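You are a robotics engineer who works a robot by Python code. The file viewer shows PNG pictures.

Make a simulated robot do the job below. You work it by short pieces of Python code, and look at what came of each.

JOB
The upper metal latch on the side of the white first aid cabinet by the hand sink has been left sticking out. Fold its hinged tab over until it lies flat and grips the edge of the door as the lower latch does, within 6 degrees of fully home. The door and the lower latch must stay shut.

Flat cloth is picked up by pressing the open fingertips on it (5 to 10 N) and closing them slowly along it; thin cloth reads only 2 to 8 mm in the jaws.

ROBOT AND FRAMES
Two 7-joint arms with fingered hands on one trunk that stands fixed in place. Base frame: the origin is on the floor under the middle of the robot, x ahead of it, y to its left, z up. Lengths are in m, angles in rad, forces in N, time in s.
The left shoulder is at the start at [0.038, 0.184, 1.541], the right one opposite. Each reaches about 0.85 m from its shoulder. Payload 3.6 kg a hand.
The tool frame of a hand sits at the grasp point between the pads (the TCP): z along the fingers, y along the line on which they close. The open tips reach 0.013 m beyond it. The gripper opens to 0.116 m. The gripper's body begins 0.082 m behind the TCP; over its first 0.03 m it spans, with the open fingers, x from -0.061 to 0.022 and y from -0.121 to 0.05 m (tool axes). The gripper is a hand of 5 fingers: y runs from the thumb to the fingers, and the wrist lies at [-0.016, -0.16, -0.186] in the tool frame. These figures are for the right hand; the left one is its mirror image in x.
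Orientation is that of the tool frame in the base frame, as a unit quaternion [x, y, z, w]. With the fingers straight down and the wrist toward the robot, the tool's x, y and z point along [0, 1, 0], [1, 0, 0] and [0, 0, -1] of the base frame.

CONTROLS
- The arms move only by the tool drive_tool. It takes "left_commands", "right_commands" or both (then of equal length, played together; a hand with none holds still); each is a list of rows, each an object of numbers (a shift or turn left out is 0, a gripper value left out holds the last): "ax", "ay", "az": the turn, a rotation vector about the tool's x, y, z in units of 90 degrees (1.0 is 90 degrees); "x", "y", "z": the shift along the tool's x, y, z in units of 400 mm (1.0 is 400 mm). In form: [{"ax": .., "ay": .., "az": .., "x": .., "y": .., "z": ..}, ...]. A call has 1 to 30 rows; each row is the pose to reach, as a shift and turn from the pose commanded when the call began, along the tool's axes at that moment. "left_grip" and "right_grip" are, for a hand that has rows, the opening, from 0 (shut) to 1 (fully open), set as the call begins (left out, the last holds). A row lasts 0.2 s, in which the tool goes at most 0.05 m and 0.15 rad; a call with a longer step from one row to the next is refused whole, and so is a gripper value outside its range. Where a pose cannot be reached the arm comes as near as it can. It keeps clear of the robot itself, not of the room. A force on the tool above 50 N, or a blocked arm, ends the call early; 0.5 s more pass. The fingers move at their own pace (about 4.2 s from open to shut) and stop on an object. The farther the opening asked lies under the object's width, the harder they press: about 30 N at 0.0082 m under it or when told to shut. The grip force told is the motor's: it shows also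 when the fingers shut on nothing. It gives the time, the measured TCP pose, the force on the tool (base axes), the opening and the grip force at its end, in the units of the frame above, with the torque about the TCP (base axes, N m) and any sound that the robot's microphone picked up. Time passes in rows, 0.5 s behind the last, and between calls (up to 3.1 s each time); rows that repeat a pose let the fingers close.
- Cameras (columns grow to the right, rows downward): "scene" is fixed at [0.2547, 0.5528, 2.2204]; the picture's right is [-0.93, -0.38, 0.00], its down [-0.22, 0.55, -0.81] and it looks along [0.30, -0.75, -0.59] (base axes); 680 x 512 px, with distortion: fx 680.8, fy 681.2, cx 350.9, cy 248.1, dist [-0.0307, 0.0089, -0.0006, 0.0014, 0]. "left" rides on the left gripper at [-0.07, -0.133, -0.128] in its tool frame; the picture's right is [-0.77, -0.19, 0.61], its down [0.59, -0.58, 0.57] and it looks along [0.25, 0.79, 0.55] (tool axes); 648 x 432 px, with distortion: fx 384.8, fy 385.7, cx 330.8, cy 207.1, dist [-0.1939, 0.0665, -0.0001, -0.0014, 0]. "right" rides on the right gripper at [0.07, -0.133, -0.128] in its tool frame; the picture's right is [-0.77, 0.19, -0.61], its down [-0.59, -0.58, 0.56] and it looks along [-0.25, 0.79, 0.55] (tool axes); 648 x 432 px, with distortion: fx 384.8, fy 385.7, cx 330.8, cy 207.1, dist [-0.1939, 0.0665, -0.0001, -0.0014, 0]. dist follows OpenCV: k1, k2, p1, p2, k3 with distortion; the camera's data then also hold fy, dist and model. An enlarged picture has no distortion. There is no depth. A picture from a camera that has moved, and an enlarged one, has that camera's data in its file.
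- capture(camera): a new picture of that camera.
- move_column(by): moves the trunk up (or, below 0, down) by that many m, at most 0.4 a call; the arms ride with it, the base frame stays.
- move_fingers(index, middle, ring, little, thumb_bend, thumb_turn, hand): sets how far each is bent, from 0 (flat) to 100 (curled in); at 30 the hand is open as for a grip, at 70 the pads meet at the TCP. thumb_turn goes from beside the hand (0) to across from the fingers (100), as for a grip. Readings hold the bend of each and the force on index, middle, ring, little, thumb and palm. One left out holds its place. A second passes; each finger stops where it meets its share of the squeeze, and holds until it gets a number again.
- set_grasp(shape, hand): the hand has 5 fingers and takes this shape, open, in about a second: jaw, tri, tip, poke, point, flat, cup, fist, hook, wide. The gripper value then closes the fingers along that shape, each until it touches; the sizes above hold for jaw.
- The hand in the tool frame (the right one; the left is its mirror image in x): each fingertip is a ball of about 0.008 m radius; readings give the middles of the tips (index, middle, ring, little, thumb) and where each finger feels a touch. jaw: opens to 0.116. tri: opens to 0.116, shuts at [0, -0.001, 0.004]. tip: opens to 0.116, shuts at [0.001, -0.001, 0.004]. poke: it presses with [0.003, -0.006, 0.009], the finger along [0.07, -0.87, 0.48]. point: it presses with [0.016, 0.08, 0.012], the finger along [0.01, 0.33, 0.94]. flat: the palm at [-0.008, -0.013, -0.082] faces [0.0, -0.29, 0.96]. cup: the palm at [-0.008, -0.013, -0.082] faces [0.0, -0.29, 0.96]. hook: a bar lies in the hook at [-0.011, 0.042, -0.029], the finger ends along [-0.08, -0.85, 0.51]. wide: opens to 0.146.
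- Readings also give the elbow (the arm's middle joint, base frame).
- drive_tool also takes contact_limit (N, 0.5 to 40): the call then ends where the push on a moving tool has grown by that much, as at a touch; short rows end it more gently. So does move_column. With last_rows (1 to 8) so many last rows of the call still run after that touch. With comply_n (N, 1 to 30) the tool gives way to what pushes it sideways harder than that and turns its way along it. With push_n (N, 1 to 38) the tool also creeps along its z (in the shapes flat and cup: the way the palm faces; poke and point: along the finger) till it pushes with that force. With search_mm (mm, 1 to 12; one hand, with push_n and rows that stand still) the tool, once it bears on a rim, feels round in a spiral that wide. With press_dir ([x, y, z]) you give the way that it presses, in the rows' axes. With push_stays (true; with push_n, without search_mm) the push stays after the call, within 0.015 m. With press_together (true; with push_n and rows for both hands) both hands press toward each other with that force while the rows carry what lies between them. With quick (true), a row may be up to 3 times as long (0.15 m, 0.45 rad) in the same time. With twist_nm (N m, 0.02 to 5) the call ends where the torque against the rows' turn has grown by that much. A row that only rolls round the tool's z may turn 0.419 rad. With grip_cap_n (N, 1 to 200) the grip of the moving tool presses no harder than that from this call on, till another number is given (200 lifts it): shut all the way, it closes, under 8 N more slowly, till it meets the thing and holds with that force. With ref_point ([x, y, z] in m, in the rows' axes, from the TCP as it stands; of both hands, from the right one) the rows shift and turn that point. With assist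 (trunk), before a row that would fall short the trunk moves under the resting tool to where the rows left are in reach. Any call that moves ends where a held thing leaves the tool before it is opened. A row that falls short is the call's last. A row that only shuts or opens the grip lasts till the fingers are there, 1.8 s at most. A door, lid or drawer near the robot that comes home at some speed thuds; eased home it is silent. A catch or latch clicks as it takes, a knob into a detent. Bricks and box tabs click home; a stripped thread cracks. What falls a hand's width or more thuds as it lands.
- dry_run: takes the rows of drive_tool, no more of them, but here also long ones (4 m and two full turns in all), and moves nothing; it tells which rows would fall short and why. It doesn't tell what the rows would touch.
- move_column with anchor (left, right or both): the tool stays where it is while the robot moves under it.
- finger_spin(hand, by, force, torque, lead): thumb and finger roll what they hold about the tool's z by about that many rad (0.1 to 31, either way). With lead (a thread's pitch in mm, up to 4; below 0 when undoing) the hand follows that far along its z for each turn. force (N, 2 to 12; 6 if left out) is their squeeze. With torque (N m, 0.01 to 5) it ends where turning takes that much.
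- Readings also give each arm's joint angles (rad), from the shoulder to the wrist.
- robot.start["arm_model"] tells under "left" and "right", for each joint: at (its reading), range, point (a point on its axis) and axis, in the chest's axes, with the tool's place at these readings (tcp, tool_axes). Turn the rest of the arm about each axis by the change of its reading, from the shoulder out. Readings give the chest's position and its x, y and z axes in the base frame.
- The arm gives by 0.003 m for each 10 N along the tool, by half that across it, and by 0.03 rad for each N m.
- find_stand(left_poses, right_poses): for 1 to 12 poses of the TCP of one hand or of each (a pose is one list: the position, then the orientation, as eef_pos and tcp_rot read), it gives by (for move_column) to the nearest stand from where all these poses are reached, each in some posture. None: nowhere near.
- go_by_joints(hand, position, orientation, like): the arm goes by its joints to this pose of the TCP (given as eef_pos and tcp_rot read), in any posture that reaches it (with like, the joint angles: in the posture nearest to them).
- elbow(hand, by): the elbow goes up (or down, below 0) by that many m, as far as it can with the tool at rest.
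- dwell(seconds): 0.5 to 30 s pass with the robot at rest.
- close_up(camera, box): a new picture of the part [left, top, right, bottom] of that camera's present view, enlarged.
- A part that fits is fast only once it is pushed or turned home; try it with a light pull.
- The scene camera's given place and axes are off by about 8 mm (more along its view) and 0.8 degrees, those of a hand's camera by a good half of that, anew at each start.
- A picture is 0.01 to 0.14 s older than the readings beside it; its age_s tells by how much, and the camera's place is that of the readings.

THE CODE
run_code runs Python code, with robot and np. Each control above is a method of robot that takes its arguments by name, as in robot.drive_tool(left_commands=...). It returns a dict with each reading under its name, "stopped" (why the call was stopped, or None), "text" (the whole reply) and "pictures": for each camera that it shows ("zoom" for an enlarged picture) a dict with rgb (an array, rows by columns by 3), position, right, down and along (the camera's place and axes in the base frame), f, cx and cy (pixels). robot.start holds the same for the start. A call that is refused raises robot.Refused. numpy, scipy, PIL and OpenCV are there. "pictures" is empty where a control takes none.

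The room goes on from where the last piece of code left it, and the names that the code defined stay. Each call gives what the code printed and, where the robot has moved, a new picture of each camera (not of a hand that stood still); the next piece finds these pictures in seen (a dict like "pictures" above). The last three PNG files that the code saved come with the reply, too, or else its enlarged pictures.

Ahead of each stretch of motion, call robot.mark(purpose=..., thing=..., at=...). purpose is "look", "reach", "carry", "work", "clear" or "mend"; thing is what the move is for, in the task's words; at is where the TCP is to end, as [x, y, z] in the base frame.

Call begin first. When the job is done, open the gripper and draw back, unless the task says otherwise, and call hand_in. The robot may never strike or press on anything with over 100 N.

Request:
begin()

```text
The code runs in /workdir/runs/start0.
time: 0.0
left_eef_pos: [0.4812, 0.3045, 1.7733]
left_tcp_rot: [0.706, 0.708, -0.001, 0.001]
left_force: [0.4, -0.4, 0.5]
left_torque: [-0.01, -0.04, 0.01]
left_width: 0.1158
left_grip_force: 0.0
left_shape: jaw
left_bend: [30.0, 30.0, 30.0, 30.0, 30.0, 98.0]
left_finger forces: [0.1, 0.1, 0.0, 0.0, 0.0, 0.1]
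left_fingertips: [[-0.0094, 0.0659, 0.005], [0.0101, 0.0659, 0.0053], [0.0276, 0.0659, -0.0003], [0.0445, 0.0656, -0.0193], [-0.0004, -0.0679, 0.0043]]
left_joint angles: [2.044, 1.321, -0.859, 1.239, 1.454, -1.826, 0.384]
left_elbow: [0.1919, 0.398, 1.7132]
right_eef_pos: [0.4754, -0.1487, 1.7999]
right_tcp_rot: [0.707, 0.707, 0.001, 0.001]
right_force: [0.6, -0.6, -1.0]
right_torque: [-0.04, 0.01, 0.01]
right_width: 0.1159
right_grip_force: 0.2
right_shape: jaw
right_bend: [30.0, 30.0, 30.0, 30.0, 30.0, 98.0]
right_finger forces: [0.0, 0.1, 0.0, 0.1, 0.0, 0.0]
right_fingertips: [[0.0087, 0.0659, 0.0046], [-0.0099, 0.0662, 0.0044], [-0.0285, 0.0657, 0.0], [-0.0438, 0.0656, -0.0203], [0.0, -0.0677, 0.004]]
right_joint angles: [2.278, 1.061, -1.063, 1.244, -1.628, 1.822, -2.449]
right_elbow: [0.2116, -0.3207, 1.7633]
trunk travel left (down, up): [-0.706, 0.057]
chest position: [-0.0003, 0.0002, 1.5131]
chest axes: [[1.0, 0.0004, -0.0013], [-0.0004, 1.0, -0.0001], [0.0013, 0.0001, 1.0]]
at 0 s; pictures: scene, right, left
```

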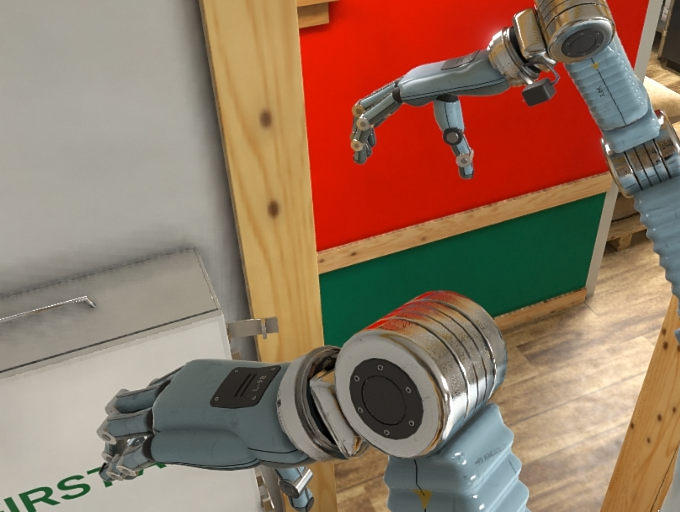

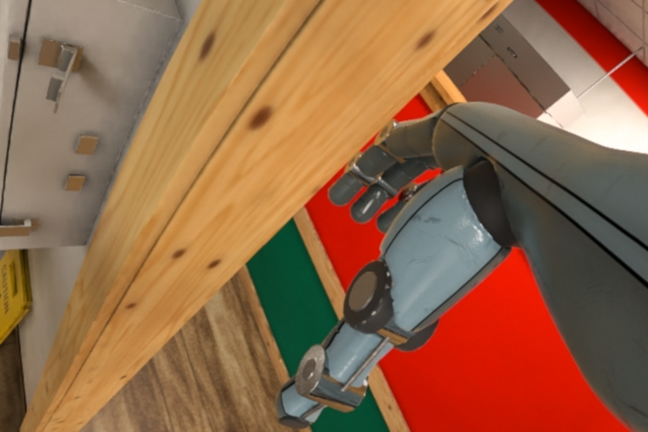

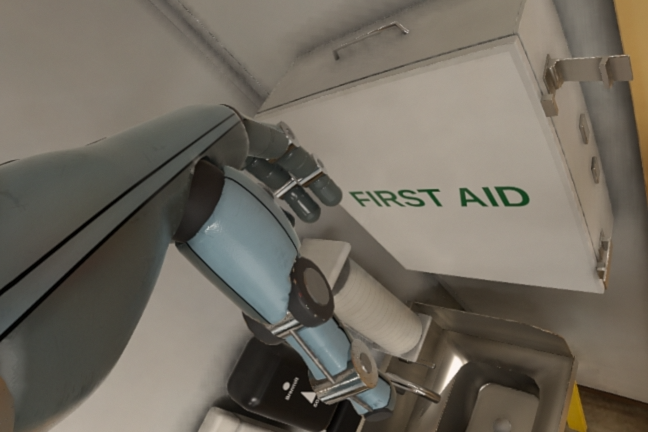

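```python
from PIL import Image
import cv2
S=robot.start
print(S.keys())
for k,p in S['pictures'].items():
    print(k,{a:(b if a!='rgb' else b.shape) for a,b in p.items()})
print(S['arm_model'])
Z={}
Z['s']=robot.close_up(camera='scene',box=[200,290,320,380])['pictures']['zoom']
Z['l']=robot.close_up(camera='left',box=[510,30,648,130])['pictures']['zoom']
Z['r']=robot.close_up(camera='right',box=[0,20,140,125])['pictures']['zoom']
for k,p in Z.items():
    print(k,{a:(b if a!='rgb' else b.shape) for a,b in p.items()})
    Image.fromarray(p['rgb']).save(f'z_{k}.png')
```

```text
dict_keys(['stopped', 'text', 'time', 'left_eef_pos', 'left_tcp_rot', 'left_force', 'left_torque', 'left_width', 'left_grip_force', 'left_shape', 'left_bend', 'left_finger forces', 'left_fingertips', 'left_joint angles', 'left_elbow', 'right_eef_pos', 'right_tcp_rot', 'right_force', 'right_torque', 'right_width', 'right_grip_force', 'right_shape', 'right_bend', 'right_finger forces', 'right_fingertips', 'right_joint angles', 'right_elbow', 'trunk travel left (down, up)', 'chest position', 'chest axes', 'pictures', 'arm_model'])
scene {'position': array([0.2547, 0.5528, 2.2204]), 'right': array([-0.9257, -0.3782,  0.    ]), 'down': array([-0.2242,  0.5489, -0.8053]), 'along': array([ 0.3046, -0.7454, -0.5929]), 'f': 680.8, 'cx': 350.9, 'cy': 248.1, 'fy': 681.2, 'dist': array([-0.0307,  0.0089, -0.0006,  0.0014,  0.    ]), 'model': 'radial', 'age_s': 0.06, 'rgb': (512, 680, 3)}
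right {'position': array([ 0.3423, -0.0789,  1.9264]), 'right': array([ 0.1863, -0.7699,  0.6103]), 'down': array([-0.5746, -0.5893, -0.568 ]), 'along': array([ 0.797 , -0.2449, -0.5522]), 'f': 384.8, 'cx': 330.8, 'cy': 207.1, 'fy': 385.7, 'dist': array([-1.939e-01,  6.650e-02, -1.000e-04, -1.400e-03,  0.000e+00]), 'model': 'radial', 'age_s': 0.032, 'rgb': (432, 648, 3)}
left {'position': array([0.3473, 0.2356, 1.8993]), 'right': array([-0.1859, -0.7706, -0.6096]), 'down': array([-0.5781,  0.5875, -0.5663]), 'along': array([ 0.7945,  0.2471, -0.5547]), 'f': 384.8, 'cx': 330.8, 'cy': 207.1, 'fy': 385.7, 'dist': array([-1.939e-01,  6.650e-02, -1.000e-04, -1.400e-03,  0.000e+00]), 'model': 'radial', 'age_s': 0.024, 'rgb': (432, 648, 3)}
{'left': {'at': [2.04413, 1.32034, -0.85905, 1.23901, 1.45316, -1.82527, 0.38327], 'range': [[-1.15192, 2.96706], [-0.40143, 2.56563], [-2.56563, 2.56563], [0.03491, 2.51327], [-2.86234, 2.86234], [-2.00713, 2.00713], [-3.00197, 3.00197]], 'point': [[0.0196, 0.1244, 0.0001], [0.0375, 0.1838, 0.0281], [0.0811, 0.2534, 0.073], [0.1908, 0.3973, 0.1988], [0.2391, 0.3906, 0.2823], [0.3199, 0.3201, 0.4461], [0.3608, 0.3201, 0.4093]], 'axis': [[0.0001, -0.9553, -0.2956], [-0.4561, -0.2631, 0.8501], [-0.4654, -0.7437, -0.4799], [0.8408, -0.2021, -0.5022], [-0.413, 0.3602, -0.8365], [-0.2489, -0.9281, -0.2768], [-0.7438, 0.0002, 0.6684]], 'slides': [False, False, False, False, False, False, False], 'tcp': [0.4803, 0.3038, 0.26], 'tool_axes': [[-0.0011, 1.0, -0.0014], [1.0, 0.0011, 0.001], [0.001, -0.0014, -1.0]]}, 'right': {'at': [2.27853, 1.06168, -1.06343, 1.2439, -1.62892, 1.823, -2.4487], 'range': [[-1.15192, 2.96706], [-0.40143, 2.56563], [-2.56563, 2.56563], [0.03491, 2.51327], [-2.86234, 2.86234], [-2.00713, 2.00713], [-3.00197, 3.00197]], 'point':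 [[0.0196, -0.1247, 0.0001], [0.0349, -0.183, 0.0318], [0.0864, -0.2317, 0.093], [0.2106, -0.3212, 0.2514], [0.2531, -0.2863, 0.3309], [0.3141, -0.1653, 0.4723], [0.3551, -0.1652, 0.4356]], 'axis': [[-0.0001, -0.9554, 0.2954], [0.6502, -0.2245, -0.7258], [0.5497, -0.5204, 0.6534], [-0.8231, -0.2041, 0.53], [0.3114, 0.6182, 0.7217], [-0.4262, 0.7697, -0.4754], [0.7448, 0.0003, -0.6673]], 'slides': [False, False, False, False, False, False, False], 'tcp': [0.4747, -0.149, 0.2863], 'tool_axes': [[0.0, 1.0, 0.0004], [1.0, 0.0, 0.0024], [0.0024, 0.0005, -1.0]]}}
s {'position': array([0.2547, 0.5528, 2.2204]), 'right': array([-0.9257, -0.3782,  0.    ]), 'down': array([-0.2242,  0.5489, -0.8053]), 'along': array([ 0.3046, -0.7454, -0.5929]), 'f': 3838.2, 'cx': 854.1, 'cy': -234.6, 'age_s': 0.06, 'rgb': (513, 680, 3)}
l {'position': array([0.3473, 0.2356, 1.8993]), 'right': array([-0.1859, -0.7706, -0.6096]), 'down': array([-0.5781,  0.5875, -0.5663]), 'along': array([ 0.7945,  0.2471, -0.5547]), 'f': 1350.5, 'cx': -656.1, 'cy': 720.6, 'age_s': 0.024, 'rgb': (436, 648, 3)}
r {'position': array([ 0.3423, -0.0789,  1.9264]), 'right': array([ 0.1863, -0.7699,  0.6103]), 'down': array([-0.5746, -0.5893, -0.568 ]), 'along': array([ 0.797 , -0.2449, -0.5522]), 'f': 1295.8, 'cx': 1307.2, 'cy': 728.0, 'age_s': 0.032, 'rgb': (436, 648, 3)}
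at 0 s; pictures: z_s.png, z_l.png, z_r.png
```

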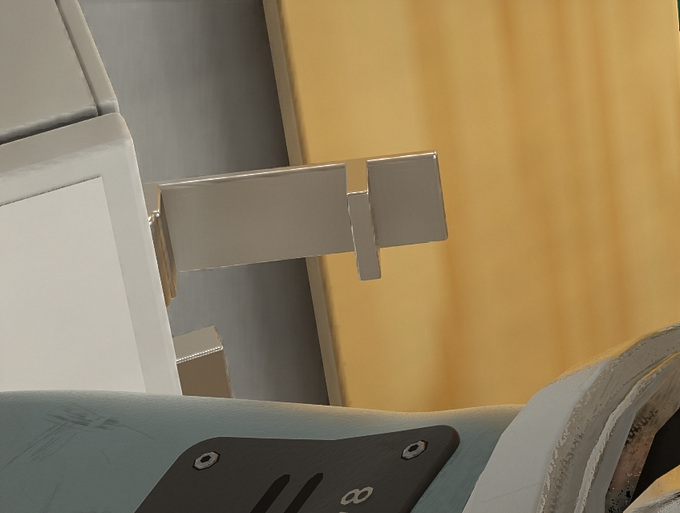

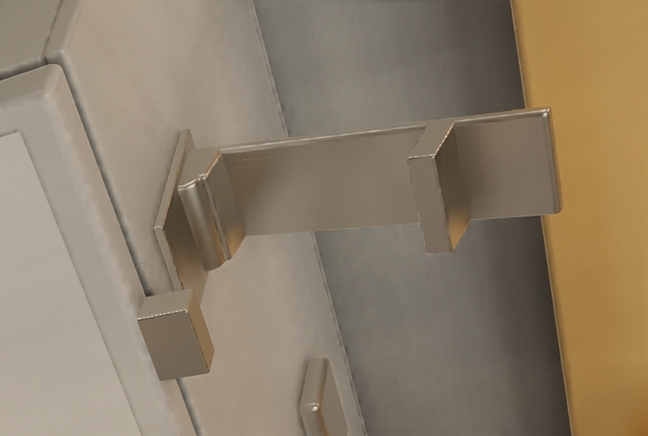

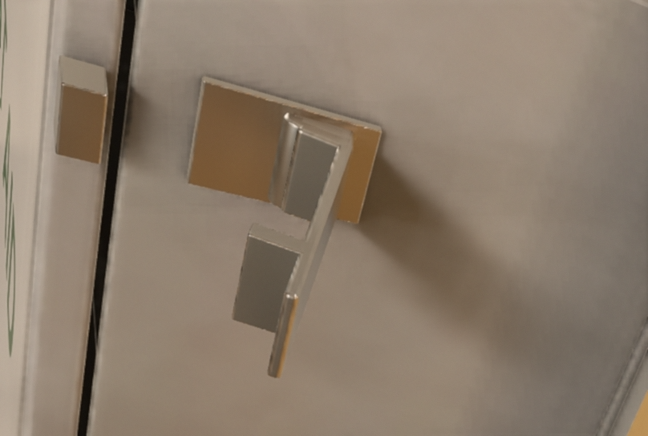

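```python
Z['s2']=robot.close_up(camera='scene',box=[220,440,316,512])['pictures']['zoom']
Z['l2']=robot.close_up(camera='left',box=[550,220,648,300])['pictures']['zoom']
Z['r2']=robot.close_up(camera='right',box=[0,170,130,260])['pictures']['zoom']
for k in ['s2','l2','r2']:
    p=Z[k]
    print(k,{a:(b if a!='rgb' else b.shape) for a,b in p.items()})
    Image.fromarray(p['rgb']).save(f'z_{k}.png')
```

```text
s2 {'position': array([0.2547, 0.5528, 2.2204]), 'right': array([-0.9257, -0.3782,  0.    ]), 'down': array([-0.2242,  0.5489, -0.8053]), 'along': array([ 0.3046, -0.7454, -0.5929]), 'f': 4774.5, 'cx': 925.6, 'cy': -1349.1, 'age_s': 0.06, 'rgb': (513, 680, 3)}
l2 {'position': array([0.3473, 0.2356, 1.8993]), 'right': array([-0.1859, -0.7706, -0.6096]), 'down': array([-0.5781,  0.5875, -0.5663]), 'along': array([ 0.7945,  0.2471, -0.5547]), 'f': 1813.4, 'cx': -1087.6, 'cy': -65.1, 'age_s': 0.024, 'rgb': (436, 648, 3)}
r2 {'position': array([ 0.3423, -0.0789,  1.9264]), 'right': array([ 0.1863, -0.7699,  0.6103]), 'down': array([-0.5746, -0.5893, -0.568 ]), 'along': array([ 0.797 , -0.2449, -0.5522]), 'f': 1507.9, 'cx': 1476.5, 'cy': 182.5, 'age_s': 0.032, 'rgb': (436, 648, 3)}
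at 0 s; pictures: z_s2.png, z_l2.png, z_r2.png
```

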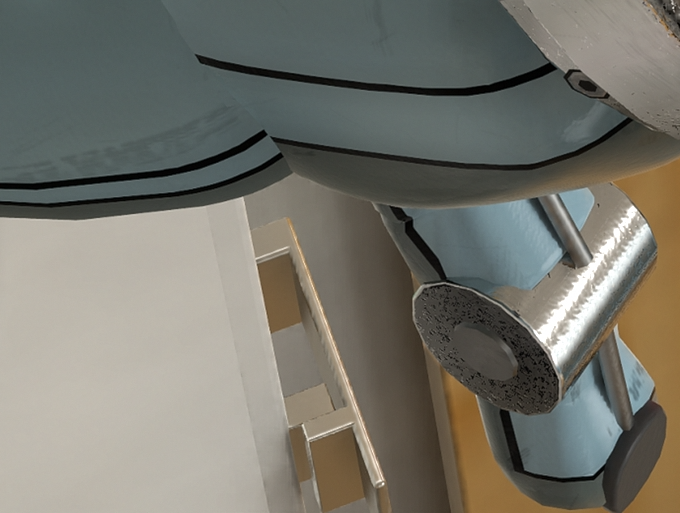

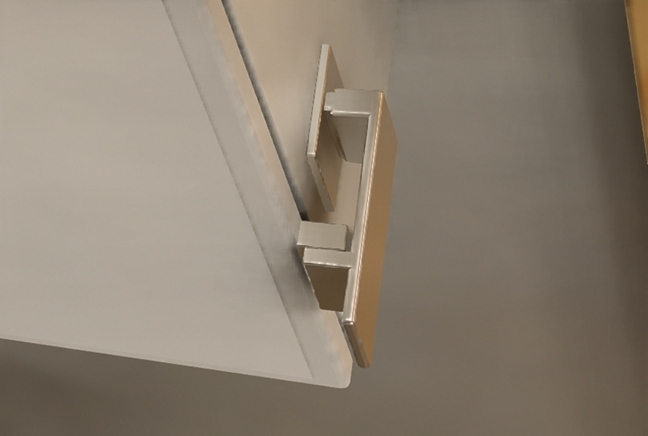

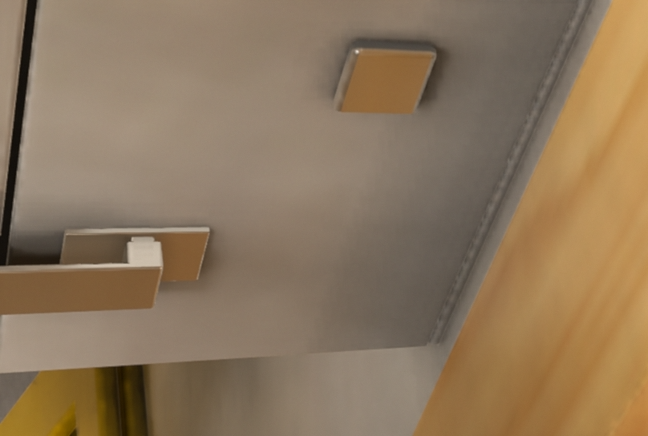

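```python
from scipy.spatial.transform import Rotation as Rot
np.set_printoptions(precision=4,suppress=True)
def ray(p,uv):
    u,v=uv
    fy=p.get('fy',p['f'])
    if 'dist' in p:
        K=np.array([[p['f'],0,p['cx']],[0,fy,p['cy']],[0,0,1.]])
        x,y=cv2.undistortPointsIter(np.array([[[u,v]]],float),K,np.array(p['dist']),None,None,(cv2.TERM_CRITERIA_COUNT|cv2.TERM_CRITERIA_EPS,100,1e-10))[0,0]
    else:
        x,y=(u-p['cx'])/p['f'],(v-p['cy'])/fy
    d=np.array(p['right'])*x+np.array(p['down'])*y+np.array(p['along'])
    return np.array(p['position']),d/np.linalg.norm(d)
def proj(p,X):
    X=np.atleast_2d(X)-np.array(p['position'])
    c=np.stack([X@p['right'],X@p['down'],X@p['along']],1)
    x=c[:,0]/c[:,2];y=c[:,1]/c[:,2]
    if 'dist' in p:
        k1,k2,p1,p2,k3=p['dist'];r2=x*x+y*y;r=1+k1*r2+k2*r2*r2+k3*r2**3
        x,y=x*r+2*p1*x*y+p2*(r2+2*x*x),y*r+p1*(r2+2*y*y)+2*p2*x*y
    return np.stack([x*p['f']+p['cx'],y*p.get('fy',p['f'])+p['cy']],1)
def tri(obs):
    A=np.zeros((3,3));b=np.zeros(3);rs=[ray(p,uv) for p,uv in obs]
    for o,d in rs:
        M=np.eye(3)-np.outer(d,d);A+=M;b+=M@o
    X=np.linalg.solve(A,b)
    return X,[round(1000*np.linalg.norm(np.cross(X-o,d)),1) for o,d in rs]
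F={'tiptop':dict(s=(436,153),l=(547,110),r=(292,296)),
'tipbot':dict(s=(447,239),l=(560,212),r=(274,376)),
'hooktop':dict(s=(367,192),l=(435,157),r=(248,236)),
'hookbot':dict(s=(380,278),l=(451,252),r=(233,318)),
'keepFO':dict(s=(222,346),l=(187,309),r=(60,82)),
'keepBO':dict(s=(215,326),l=(192,290),r=(107,96)),
'keepFObot':dict(l=(209,373),r=(56,153)),
'plateF':dict(l=(158,229),r=(204,79)),
'plateB':dict(l=(188,131),r=(381,129)),
'hingetop':dict(l=(190,183),r=(292,117)),
'lo_plateF':dict(l2=(313,153),r2=(65,232)),
'lo_plateB':dict(l2=(328,45),r2=(209,229)),
'lo_tabB':dict(l2=(381,92),r2=(162,267),s2=(289,219)),
'lo_tip':dict(l2=(351,321),s2=(381,484)),
}
P={}
for k,o in F.items():
    P[k],e=tri([(Z[c],uv) for c,uv in o.items()])
    o2=[(Z[c],uv) for c,uv in o.items() if c[0]!='s']
    print(k,P[k],e, tri(o2) if len(o2)>1 else '')
```

```text
tiptop [0.5521 0.0651 1.7082] [np.float64(8.3), np.float64(8.3), np.float64(6.8)] (array([0.5623, 0.0676, 1.7014]), [np.float64(3.9), np.float64(3.9)])
tipbot [0.5517 0.0654 1.686 ] [np.float64(8.8), np.float64(8.4), np.float64(7.4)] (array([0.5626, 0.0678, 1.6783]), [np.float64(4.0), np.float64(4.0)])
hooktop [0.5589 0.0798 1.7083] [np.float64(7.6), np.float64(7.8), np.float64(6.6)] (array([0.5687, 0.0824, 1.7019]), [np.float64(3.9), np.float64(3.9)])
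hookbot [0.5586 0.08   1.6862] [np.float64(8.3), np.float64(8.0), np.float64(7.3)] (array([0.5693, 0.0826, 1.6788]), [np.float64(3.9), np.float64(3.9)])
keepFO [0.5657 0.1237 1.7063] [np.float64(7.0), np.float64(6.5), np.float64(6.9)] (array([0.5753, 0.1267, 1.7007]), [np.float64(3.6), np.float64(3.6)])
keepBO [0.5703 0.1192 1.7056] [np.float64(7.4), np.float64(6.9), np.float64(7.4)] (array([0.5806, 0.1222, 1.6997]), [np.float64(3.9), np.float64(3.9)])
keepFObot [0.5757 0.1267 1.683 ] [np.float64(3.8), np.float64(3.8)] (array([0.5757, 0.1267, 1.683 ]), [np.float64(3.8), np.float64(3.8)])
plateF [0.5965 0.1167 1.7049] [np.float64(4.2), np.float64(4.2)] (array([0.5965, 0.1167, 1.7049]), [np.float64(4.2), np.float64(4.2)])
plateB [0.6182 0.0943 1.7048] [np.float64(4.8), np.float64(4.8)] (array([0.6182, 0.0943, 1.7048]), [np.float64(4.8), np.float64(4.8)])
hingetop [0.6048 0.1041 1.7034] [np.float64(4.5), np.float64(4.5)] (array([0.6048, 0.1041, 1.7034]), [np.float64(4.5), np.float64(4.5)])
lo_plateF [0.5986 0.1172 1.4341] [np.float64(3.5), np.float64(3.5)] (array([0.5986, 0.1172, 1.4341]), [np.float64(3.5), np.float64(3.5)])
lo_plateB [0.6212 0.0954 1.433 ] [np.float64(4.2), np.float64(4.2)] (array([0.6212, 0.0954, 1.433 ]), [np.float64(4.2), np.float64(4.2)])
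lo_tabB [0.5879 0.0926 1.4492] [np.float64(9.7), np.float64(11.6), np.float64(14.3)] (array([0.606 , 0.0955, 1.4296]), [np.float64(4.0), np.float64(4.0)])
lo_tip [0.5222 0.1546 1.4958] [np.float64(7.0), np.float64(7.0)]
at 0 s; pictures: none, as the robot has not moved
```

```python
Z['s3']=robot.close_up(camera='scene',box=[60,90,400,346])['pictures']['zoom']
Z['l3']=robot.close_up(camera='left',box=[300,0,648,232])['pictures']['zoom']
Z['r3']=robot.close_up(camera='right',box=[0,0,340,227])['pictures']['zoom']
for k in ['s3','l3','r3']:
    p=Z[k]
    Image.fromarray(p['rgb']).resize((p['rgb'].shape[1]*2,p['rgb'].shape[0]*2),Image.LANCZOS).save(f'z_{k}.png')
```

```text
at 0 s; pictures: z_s3.png, z_l3.png, z_r3.png
```

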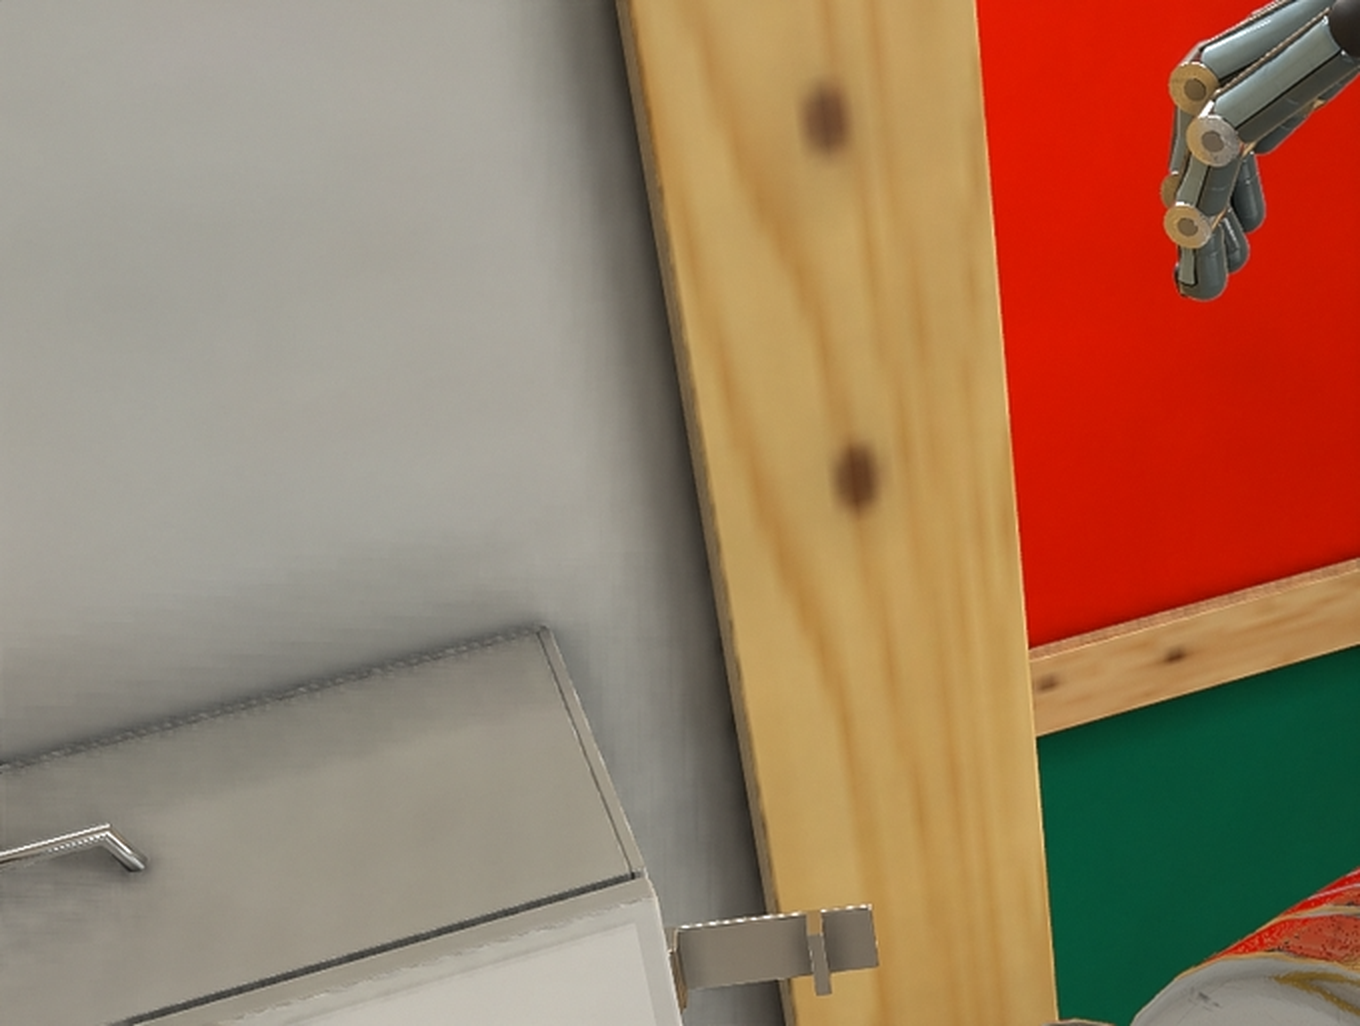

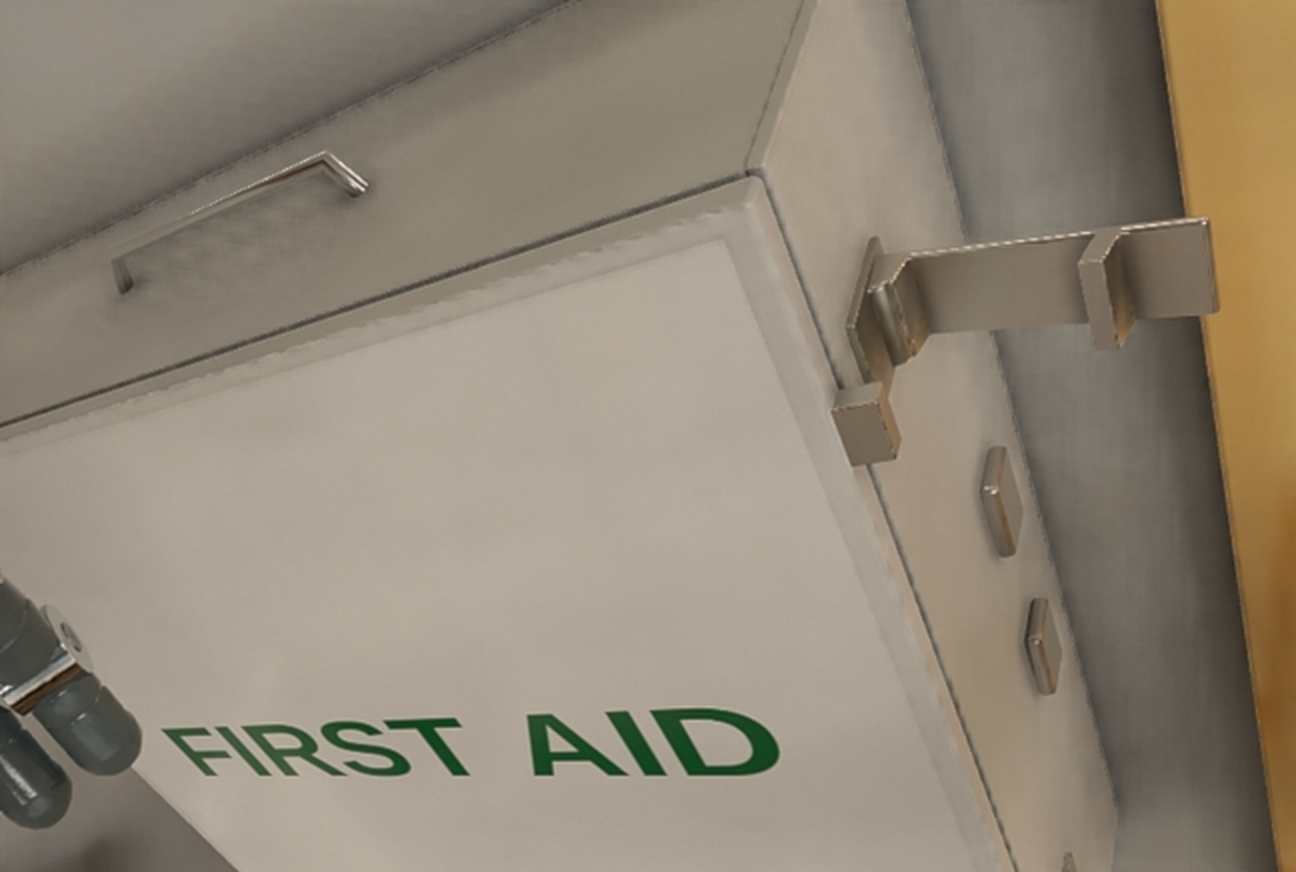

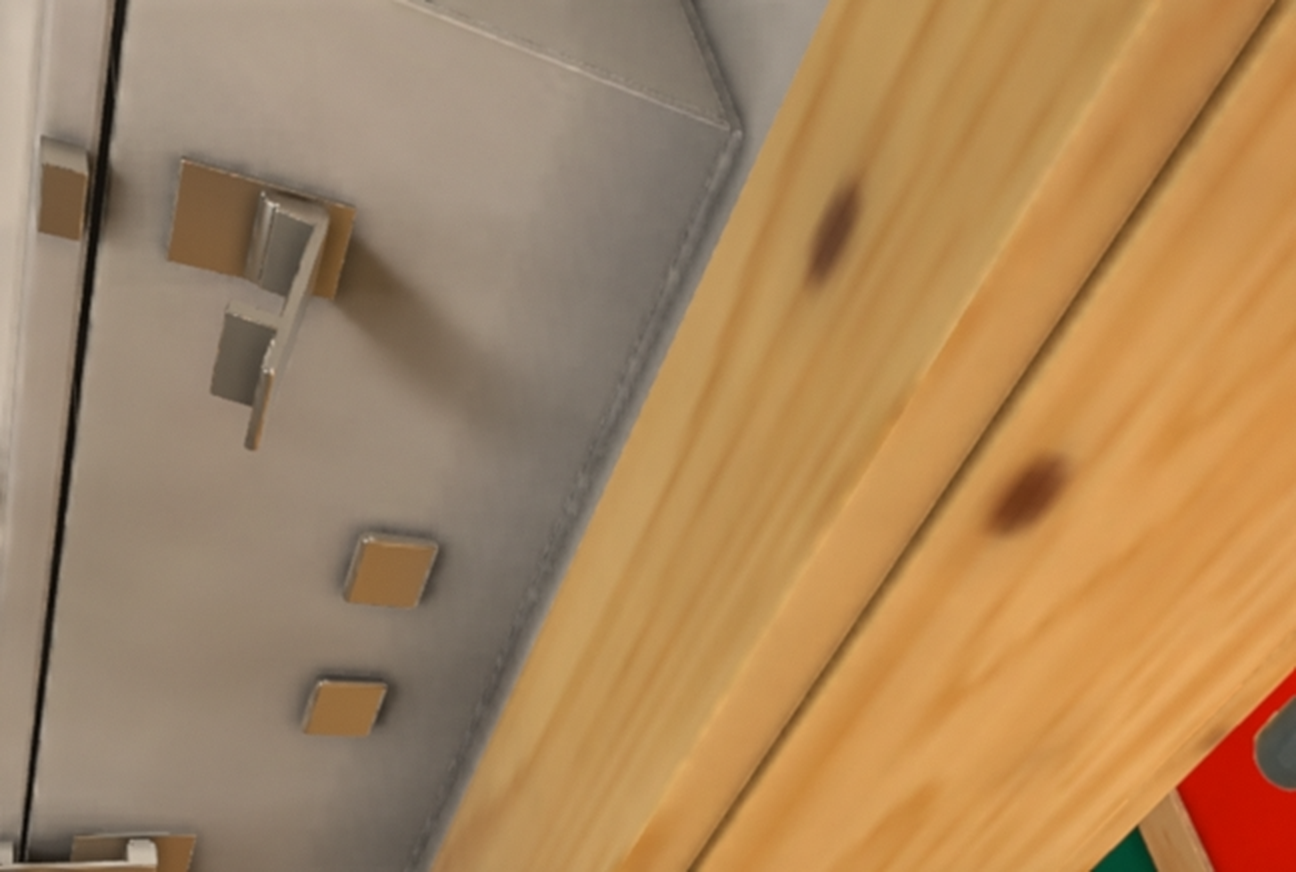

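```python
Z['s4']=robot.close_up(camera='scene',box=[335,85,495,205])['pictures']['zoom']
Z['l4']=robot.close_up(camera='left',box=[150,160,558,432])['pictures']['zoom']
Z['r4']=robot.close_up(camera='right',box=[130,160,538,432])['pictures']['zoom']
def tips(st,h):
    R=Rot.from_quat(st[h+'_tcp_rot']);return R.apply(st[h+'_fingertips'])+np.array(st[h+'_eef_pos'])
def draw(p,pts,rad=0.008,sc=2,name='o.png',col=(0,255,255)):
    im=cv2.resize(p['rgb'],None,fx=sc,fy=sc,interpolation=cv2.INTER_CUBIC).copy()
    for X in pts:
        uv=proj(p,X)[0];d=(X-p['position'])@p['along']
        if d>0:
            c=tuple(int(round(v)) for v in (uv+.5)*sc-.5)
            if abs(c[0])<1e5 and abs(c[1])<1e5:
                cv2.circle(im,c,max(1,int(rad/d*p['f']*sc)),col,1);cv2.circle(im,c,1,col,-1)
    Image.fromarray(im).save(name)
draw(Z['s4'],tips(S,'right'),name='a.png')
draw(Z['l4'],tips(S,'left'),name='b.png')
draw(Z['r4'],tips(S,'right'),name='c.png')
```

```text
at 0 s; pictures: a.png, b.png, c.png
```

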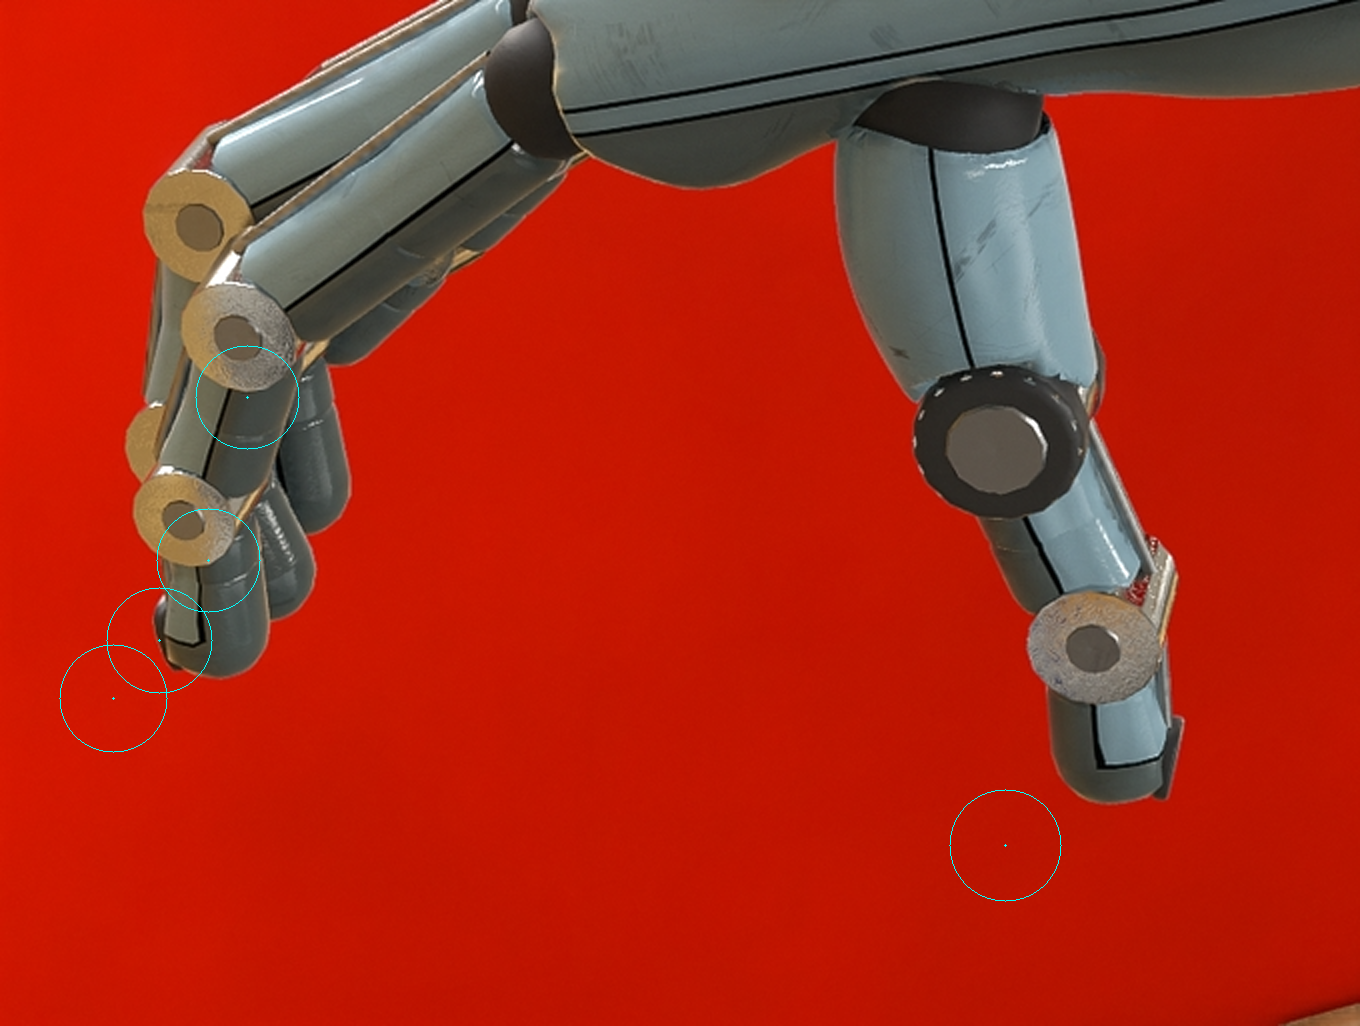

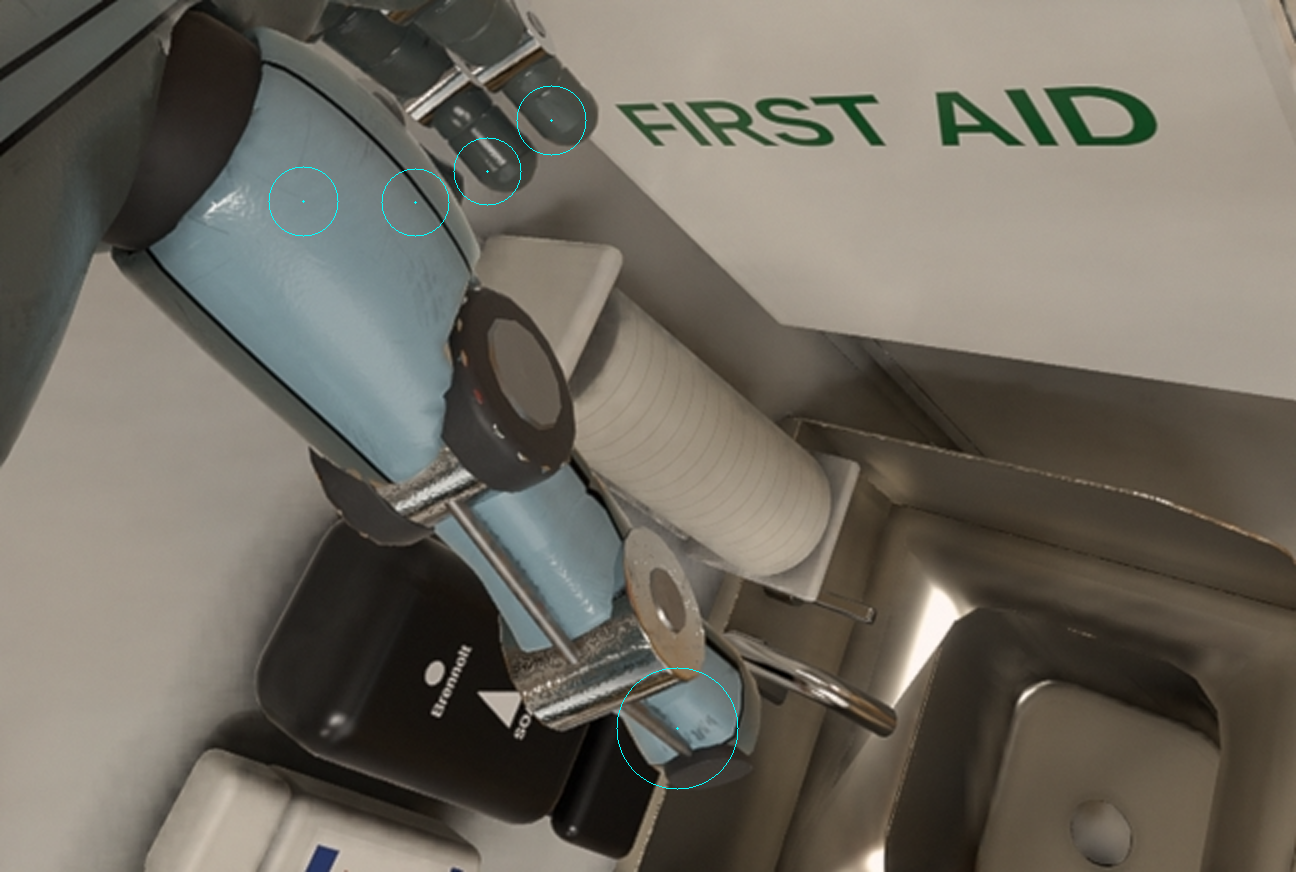

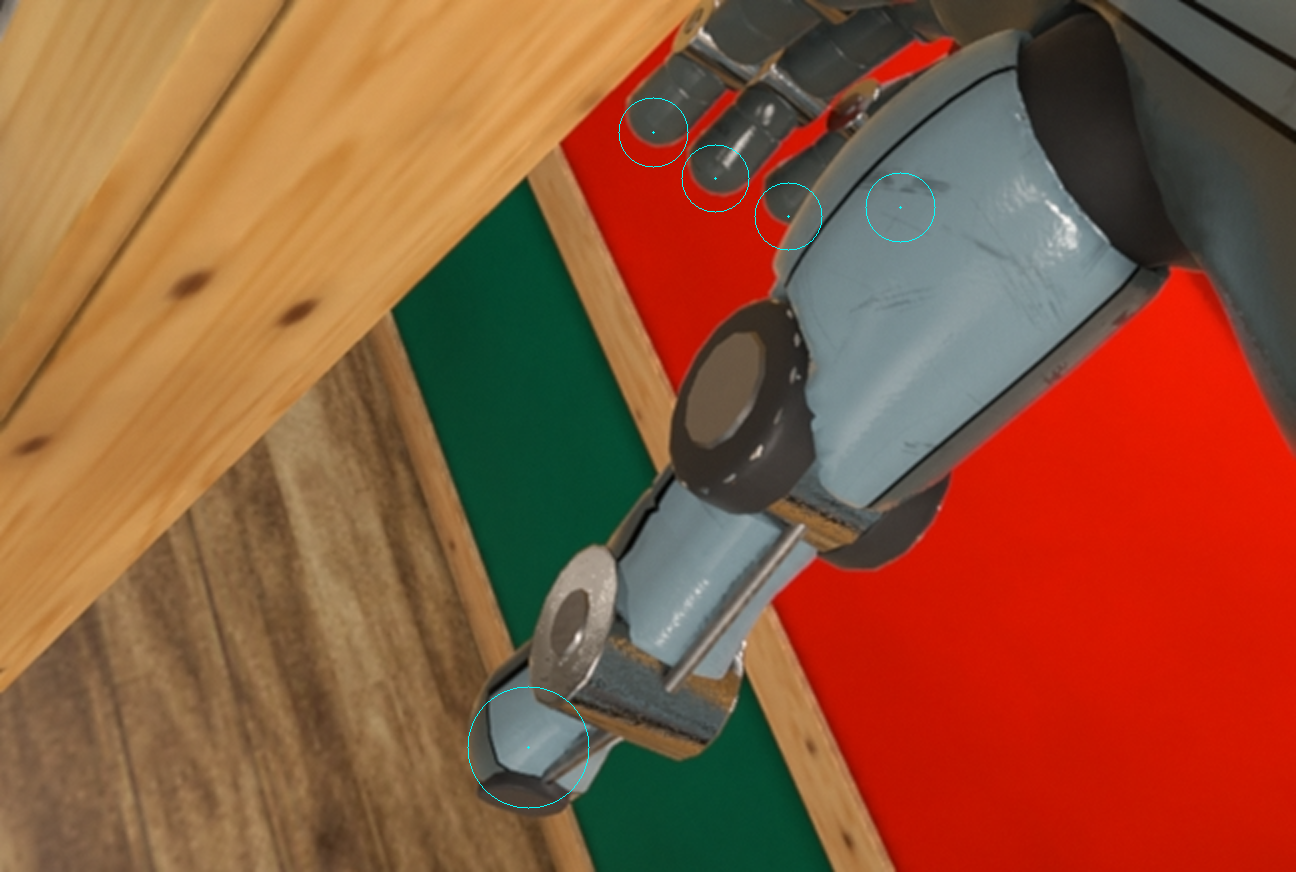

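```python
from scipy.optimize import least_squares
h2=lambda u,v:((u+.5)/2-.5,(v+.5)/2-.5)
F2={k:dict(v) for k,v in F.items()}
F2.update({
'topback':dict(s3=h2(548,626),r3=h2(738,131)),
'doorcorner':dict(s=(123,116),l=(60,66)),
'handlefoot':dict(s3=h2(139,866),l3=h2(360,189)),
'handleknee':dict(s3=h2(105,831),l3=h2(325,159)),
'knot':dict(s3=h2(857,478),r3=h2(836,232)),
'pad1FT':dict(l3=h2(991,489),r3=h2(365,540)),
'pad1BB':dict(l3=h2(1023,517),r3=h2(416,606)),
'pad2FT':dict(l3=h2(1036,640),r3=h2(322,682)),
})
known=[]
tr,tl=tips(S,'right'),tips(S,'left')
for i,uv in [(0,(218,626)),(1,(264,567)),(2,(300,482)),(4,(1108,748))]: known.append(('s4',h2(*uv),tr[i],0.0012))
known.append(('s2',(572,437),tl[4],0.002))
for i,uv,s in [(0,(562,112),.001),(1,(502,158),.001),(4,(694,715),.002)]: known.append(('l4',h2(*uv),tl[i],s))
for i,uv,s in [(0,(662,111),.001),(1,(720,160),.001),(2,(795,190),.001),(4,(535,745),.002)]: known.append(('r4',h2(*uv),tr[i],s))
def corr(p,c):
    # c: shift and turn in the camera's own axes
    q=dict(p);Rm=np.stack([p['right'],p['down'],p['along']],1)
    q['position']=np.array(p['position'])+Rm@c[:3]
    R2=Rm@Rot.from_rotvec(c[3:]).as_matrix()
    q['right'],q['down'],q['along']=R2.T
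    return q
names=list(F2)
def unpack(x):
    return {'s':x[0:6],'l':x[6:12],'r':x[12:18]},{k:x[18+3*i:21+3*i] for i,k in enumerate(names)}
def err(p,uv,X):
    d=(X-p['position'])@p['along']
    return (proj(p,X)[0]-uv)/p['f']*d
def res(x):
    C,Q=unpack(x);r=[]
    r+=list(C['s']/np.array([.006,.006,.01,.012,.012,.012]))
    for c in 'lr': r+=list(C[c]/np.array([.0035,.0035,.005,.006,.006,.006]))
    for k,o in F2.items():
        for c,uv in o.items():
            s=0.0005 if len(c)==1 else 0.0009
            if k in('knot','topback','doorcorner'): s=0.0015
            r+=list(err(corr(Z[c],C[c[0]]),uv,Q[k])/s)
    for c,uv,X,s in known: r+=list(err(corr(Z[c],C[c[0]]),uv,X)/s)
    for a,b in [('tiptop','tipbot'),('hooktop','hookbot'),('keepFO','keepFObot'),('plateF','lo_plateF'),('plateB','lo_plateB'),('pad1FT','pad2FT')]:
        r+=list((Q[a]-Q[b])[:2]/0.0005)
    for a,b in [('tiptop','hooktop'),('tiptop','hingetop'),('plateF','plateB'),('lo_plateF','lo_plateB'),('lo_tabB','lo_tip'),('keepFO','keepBO')]:
        r.append((Q[a]-Q[b])[2]/0.0005)
    r.append((Q['topback']-Q['doorcorner'])[2]/0.002)
    return np.array(r)
x0=np.r_[np.zeros(18),np.concatenate([tri([(Z[c],uv) for c,uv in F2[k].items()])[0] for k in names])]
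sol=least_squares(res,x0,loss='soft_l1',x_scale=0.005)
C,Q=unpack(sol.x);print(sol.cost,len(sol.fun),np.abs(sol.fun).max());print(C)
cov=np.linalg.inv(sol.jac.T@sol.jac);sd=np.sqrt(np.diag(cov))
for i,k in enumerate(names): print(k,Q[k],sd[18+3*i:21+3*i])
for a,b in [('plateF','plateB'),('lo_plateF','lo_plateB'),('lo_tip','lo_tabB'),('doorcorner','topback')]:
    d=Q[b]-Q[a];print(a,b,np.degrees(np.arctan2(d[1],d[0])),np.linalg.norm(d))
```

```text
15.935847821089254 163 2.2686676996176587
{'s': array([-0.0001,  0.0006,  0.0028, -0.0109, -0.0208,  0.0272]), 'l': array([-0.0031,  0.001 , -0.0032, -0.0026,  0.0003, -0.0105]), 'r': array([-0.0008,  0.002 ,  0.0033, -0.0125, -0.003 , -0.0034])}
tiptop [0.5642 0.0649 1.6975] [0.0014 0.0011 0.0016]
tipbot [0.5643 0.065  1.6739] [0.0015 0.0011 0.0018]
hooktop [0.5714 0.08   1.6974] [0.0015 0.0011 0.0017]
hookbot [0.5715 0.08   1.6741] [0.0015 0.0011 0.0018]
keepFO [0.579  0.1251 1.6948] [0.0017 0.001  0.0018]
keepBO [0.5837 0.1204 1.6945] [0.0017 0.001  0.0018]
keepFObot [0.579  0.1251 1.677 ] [0.0017 0.001  0.0019]
plateF [0.6001 0.115  1.6994] [0.0018 0.001  0.0018]
plateB [0.6223 0.0924 1.6994] [0.0018 0.0011 0.0018]
hingetop [0.6087 0.1023 1.6977] [0.0018 0.0011 0.0017]
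lo_plateF [0.6001 0.1148 1.4246] [0.0018 0.0011 0.0042]
lo_plateB [0.6224 0.0924 1.4246] [0.0019 0.0011 0.0042]
lo_tabB [0.6067 0.0924 1.4216] [0.0022 0.0012 0.0044]
lo_tip [0.5634 0.1362 1.4216] [0.0021 0.0013 0.0044]
topback [0.6751 0.0423 1.7528] [0.0025 0.0016 0.002 ]
doorcorner [0.5897 0.1269 1.7525] [0.0029 0.002  0.0024]
handlefoot [0.7186 0.1699 1.7542] [0.0034 0.0014 0.0025]
handleknee [0.7231 0.173  1.7667] [0.0034 0.0014 0.0024]
knot [ 0.5973 -0.0106  1.7889] [0.0021 0.0015 0.0018]
pad1FT [0.6364 0.0758 1.5896] [0.0021 0.0012 0.0029]
pad1BB [0.6488 0.0628 1.5603] [0.0024 0.0014 0.0036]
pad2FT [0.6364 0.0757 1.5196] [0.0021 0.0012 0.0035]
plateF plateB -45.4804757824167 0.03160339401242443
lo_plateF lo_plateB -45.14898375583341 0.031605222615683215
lo_tip lo_tabB -45.33254533283313 0.061612283505084596
doorcorner topback -44.75797534692032 0.1201747544089373
at 0 s; pictures: none, as the robot has not moved
```

```python
psi=np.radians(-45.25)
U=np.array([np.cos(psi),np.sin(psi),0]);N=np.array([np.sin(psi),-np.cos(psi),0]);EZ=np.array([0,0,1.])
O=np.array([*Q['hingetop'][:2],0])
tocab=lambda X:np.stack([(np.asarray(X)-O)@U,(np.asarray(X)-O)@N,np.asarray(X)[...,2]],-1)
frcab=lambda c:O+c[0]*U+c[1]*N+c[2]*EZ
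for k in names: print(k,tocab(Q[k]))
ZC={k:corr(p,C[k[0]]) for k,p in Z.items()}
def onplane(p,uv,n,X0):
    o,d=ray(p,uv);return o+d*((X0-o)@n)/(d@n)
zt=1.6975
print('upper outline, right cam')
for uv in [(285,117),(297,114),(303,120),(351,131),(340,147),(300,131),(307,241),(301,254),(252,224),(248,236),(286,296),(298,296)]:
    print(uv,tocab(onplane(ZC['r'],uv,EZ,EZ*zt)))
print('left cam')
for uv in [(180,186),(203,177),(221,152),(193,149),(425,126),(455,122),(408,158),(435,157),(547,112),(550,107)]:
    print(uv,tocab(onplane(ZC['l'],uv,EZ,EZ*zt)))
print('lower')
for uv in [(335,89),(382,92),(333,111),(369,114),(326,100),(352,253),(351,266),(304,249),(304,262),(343,320),(355,321)]:
    print(uv,tocab(onplane(ZC['l2'],uv,EZ,EZ*1.4216)))
print('post')
for c,uv in [('s3',h2(632,0)),('s3',h2(790,1000)),('s3',h2(976,0)),('s3',h2(1055,1000)),('r3',h2(828,0)),('r3',h2(432,868)),('r3',h2(1150,0)),('r3',h2(622,868)),('l3',h2(1160,0)),('l3',h2(1282,860))]:
    print(c,tocab(onplane(ZC[c],uv,U,Q['knot'])))
for h in ['left','right']:
    print(h,tocab(np.array(S[h+'_eef_pos'])),tocab(tips(S,h)),tocab(np.array(S[h+'_elbow'])))
print('shoulders',tocab(np.array([.038,.184,1.541])),tocab(np.array([.038,-.184,1.541])))
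SC={k:corr(p,C[k[0]]) for k,p in S['pictures'].items()}
print('other post')
for uv in [(680,290),(604,510),(655,510),(680,440)]:
    print(tocab(onplane(SC['scene'],uv,U,Q['knot'])),tocab(onplane(SC['scene'],uv,U,Q['knot']+0.15*U)))
```

```text
tiptop [-0.0048  0.0579  1.6975]
tipbot [-0.0048  0.0578  1.6739]
hooktop [-0.0105  0.0422  1.6974]
hookbot [-0.0104  0.0421  1.6741]
keepFO [-0.0372  0.005   1.6948]
keepBO [-0.0305  0.005   1.6945]
keepFObot [-0.0371  0.005   1.677 ]
plateF [-0.0151 -0.0029  1.6994]
plateB [ 0.0165 -0.0027  1.6994]
hingetop [0.     0.     1.6977]
lo_plateF [-0.015  -0.0027  1.4246]
lo_plateB [ 0.0166 -0.0028  1.4246]
lo_tabB [0.0055 0.0084 1.4216]
lo_tip [-0.0561  0.0083  1.4216]
topback [ 0.0893 -0.0049  1.7528]
doorcorner [-0.0309 -0.0039  1.7525]
handlefoot [ 0.0293 -0.1257  1.7542]
handleknee [ 0.0303 -0.131   1.7667]
knot [0.0721 0.0876 1.7889]
pad1FT [ 0.0383 -0.001   1.5896]
pad1BB [ 0.0563 -0.0007  1.5603]
pad2FT [ 0.0383 -0.001   1.5196]
upper outline, right cam
(285, 117) [-0.0011 -0.0002  1.6975]
(297, 114) [ 0.0012 -0.0025  1.6975]
(303, 120) [ 0.0022 -0.001   1.6975]
(351, 131) [ 0.0111 -0.0019  1.6975]
(340, 147) [0.0084 0.0051 1.6975]
(300, 131) [0.0013 0.0033 1.6975]
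(307, 241) [-0.0007  0.04    1.6975]
(301, 254) [-0.0021  0.0446  1.6975]
(252, 224) [-0.0097  0.0386  1.6975]
(248, 236) [-0.0106  0.0426  1.6975]
(286, 296) [-0.0057  0.0585  1.6975]
(298, 296) [-0.0037  0.0577  1.6975]
left cam
(180, 186) [ 0.0002 -0.0018  1.6975]
(203, 177) [0.0013 0.0023 1.6975]
(221, 152) [0.0083 0.0046 1.6975]
(193, 149) [ 0.012  -0.0013  1.6975]
(425, 126) [-0.0004  0.04    1.6975]
(455, 122) [-0.0015  0.0446  1.6975]
(408, 158) [-0.0089  0.0382  1.6975]
(435, 157) [-0.0106  0.0424  1.6975]
(547, 112) [-0.0053  0.0579  1.6975]
(550, 107) [-0.0041  0.0582  1.6975]
lower
(335, 89) [ 0.0057 -0.0007  1.4216]
(382, 92) [0.0055 0.0084 1.4216]
(333, 111) [-0.0006 -0.0005  1.4216]
(369, 114) [-0.0008  0.0065  1.4216]
(326, 100) [ 0.0024 -0.0022  1.4216]
(352, 253) [-0.0386  0.0069  1.4216]
(351, 266) [-0.042   0.007   1.4216]
(304, 249) [-0.0389 -0.0021  1.4216]
(304, 262) [-0.0423 -0.0018  1.4216]
(343, 320) [-0.0559  0.0069  1.4216]
(355, 321) [-0.0558  0.0091  1.4216]
post
s3 [0.0721 0.0456 1.9437]
s3 [0.0721 0.0441 1.5966]
s3 [0.0721 0.1351 1.9258]
s3 [0.0721 0.1342 1.5596]
r3 [0.0721 0.0451 1.8133]
r3 [0.0721 0.047  1.4779]
r3 [0.0721 0.1351 1.8715]
r3 [0.0721 0.1375 1.6243]
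l3 [0.0721 0.0455 1.7024]
l3 [0.0721 0.046  1.337 ]
left [-0.2334 -0.0518  1.7733] [[-0.1805 -0.0921  1.7683]
 [-0.1943 -0.1058  1.768 ]
 [-0.2068 -0.1181  1.7735]
 [-0.2191 -0.1298  1.7925]
 [-0.2808 -0.0032  1.769 ]] [-0.5035  0.0878  1.7132]
right [0.0843 0.2714 1.7999] [[0.1246 0.2184 1.7955]
 [0.138  0.2313 1.7957]
 [0.1508 0.2448 1.8001]
 [0.1616 0.2557 1.8204]
 [0.0367 0.3194 1.7957]] [0.0208 0.5798 1.7633]
shoulders [-0.4599  0.3478  1.541 ] [-0.1985  0.6069  1.541 ]
other post
[0.0721 0.8091 1.4071] [0.2221 1.0141 1.2168]
[0.0721 0.806  0.709 ] [0.2221 1.0104 0.355 ]
[0.0721 1.0005 0.581 ] [0.2221 1.2505 0.197 ]
[0.0721 0.9833 0.8832] [0.2221 1.2293 0.5701]
at 0 s; pictures: none, as the robot has not moved
```

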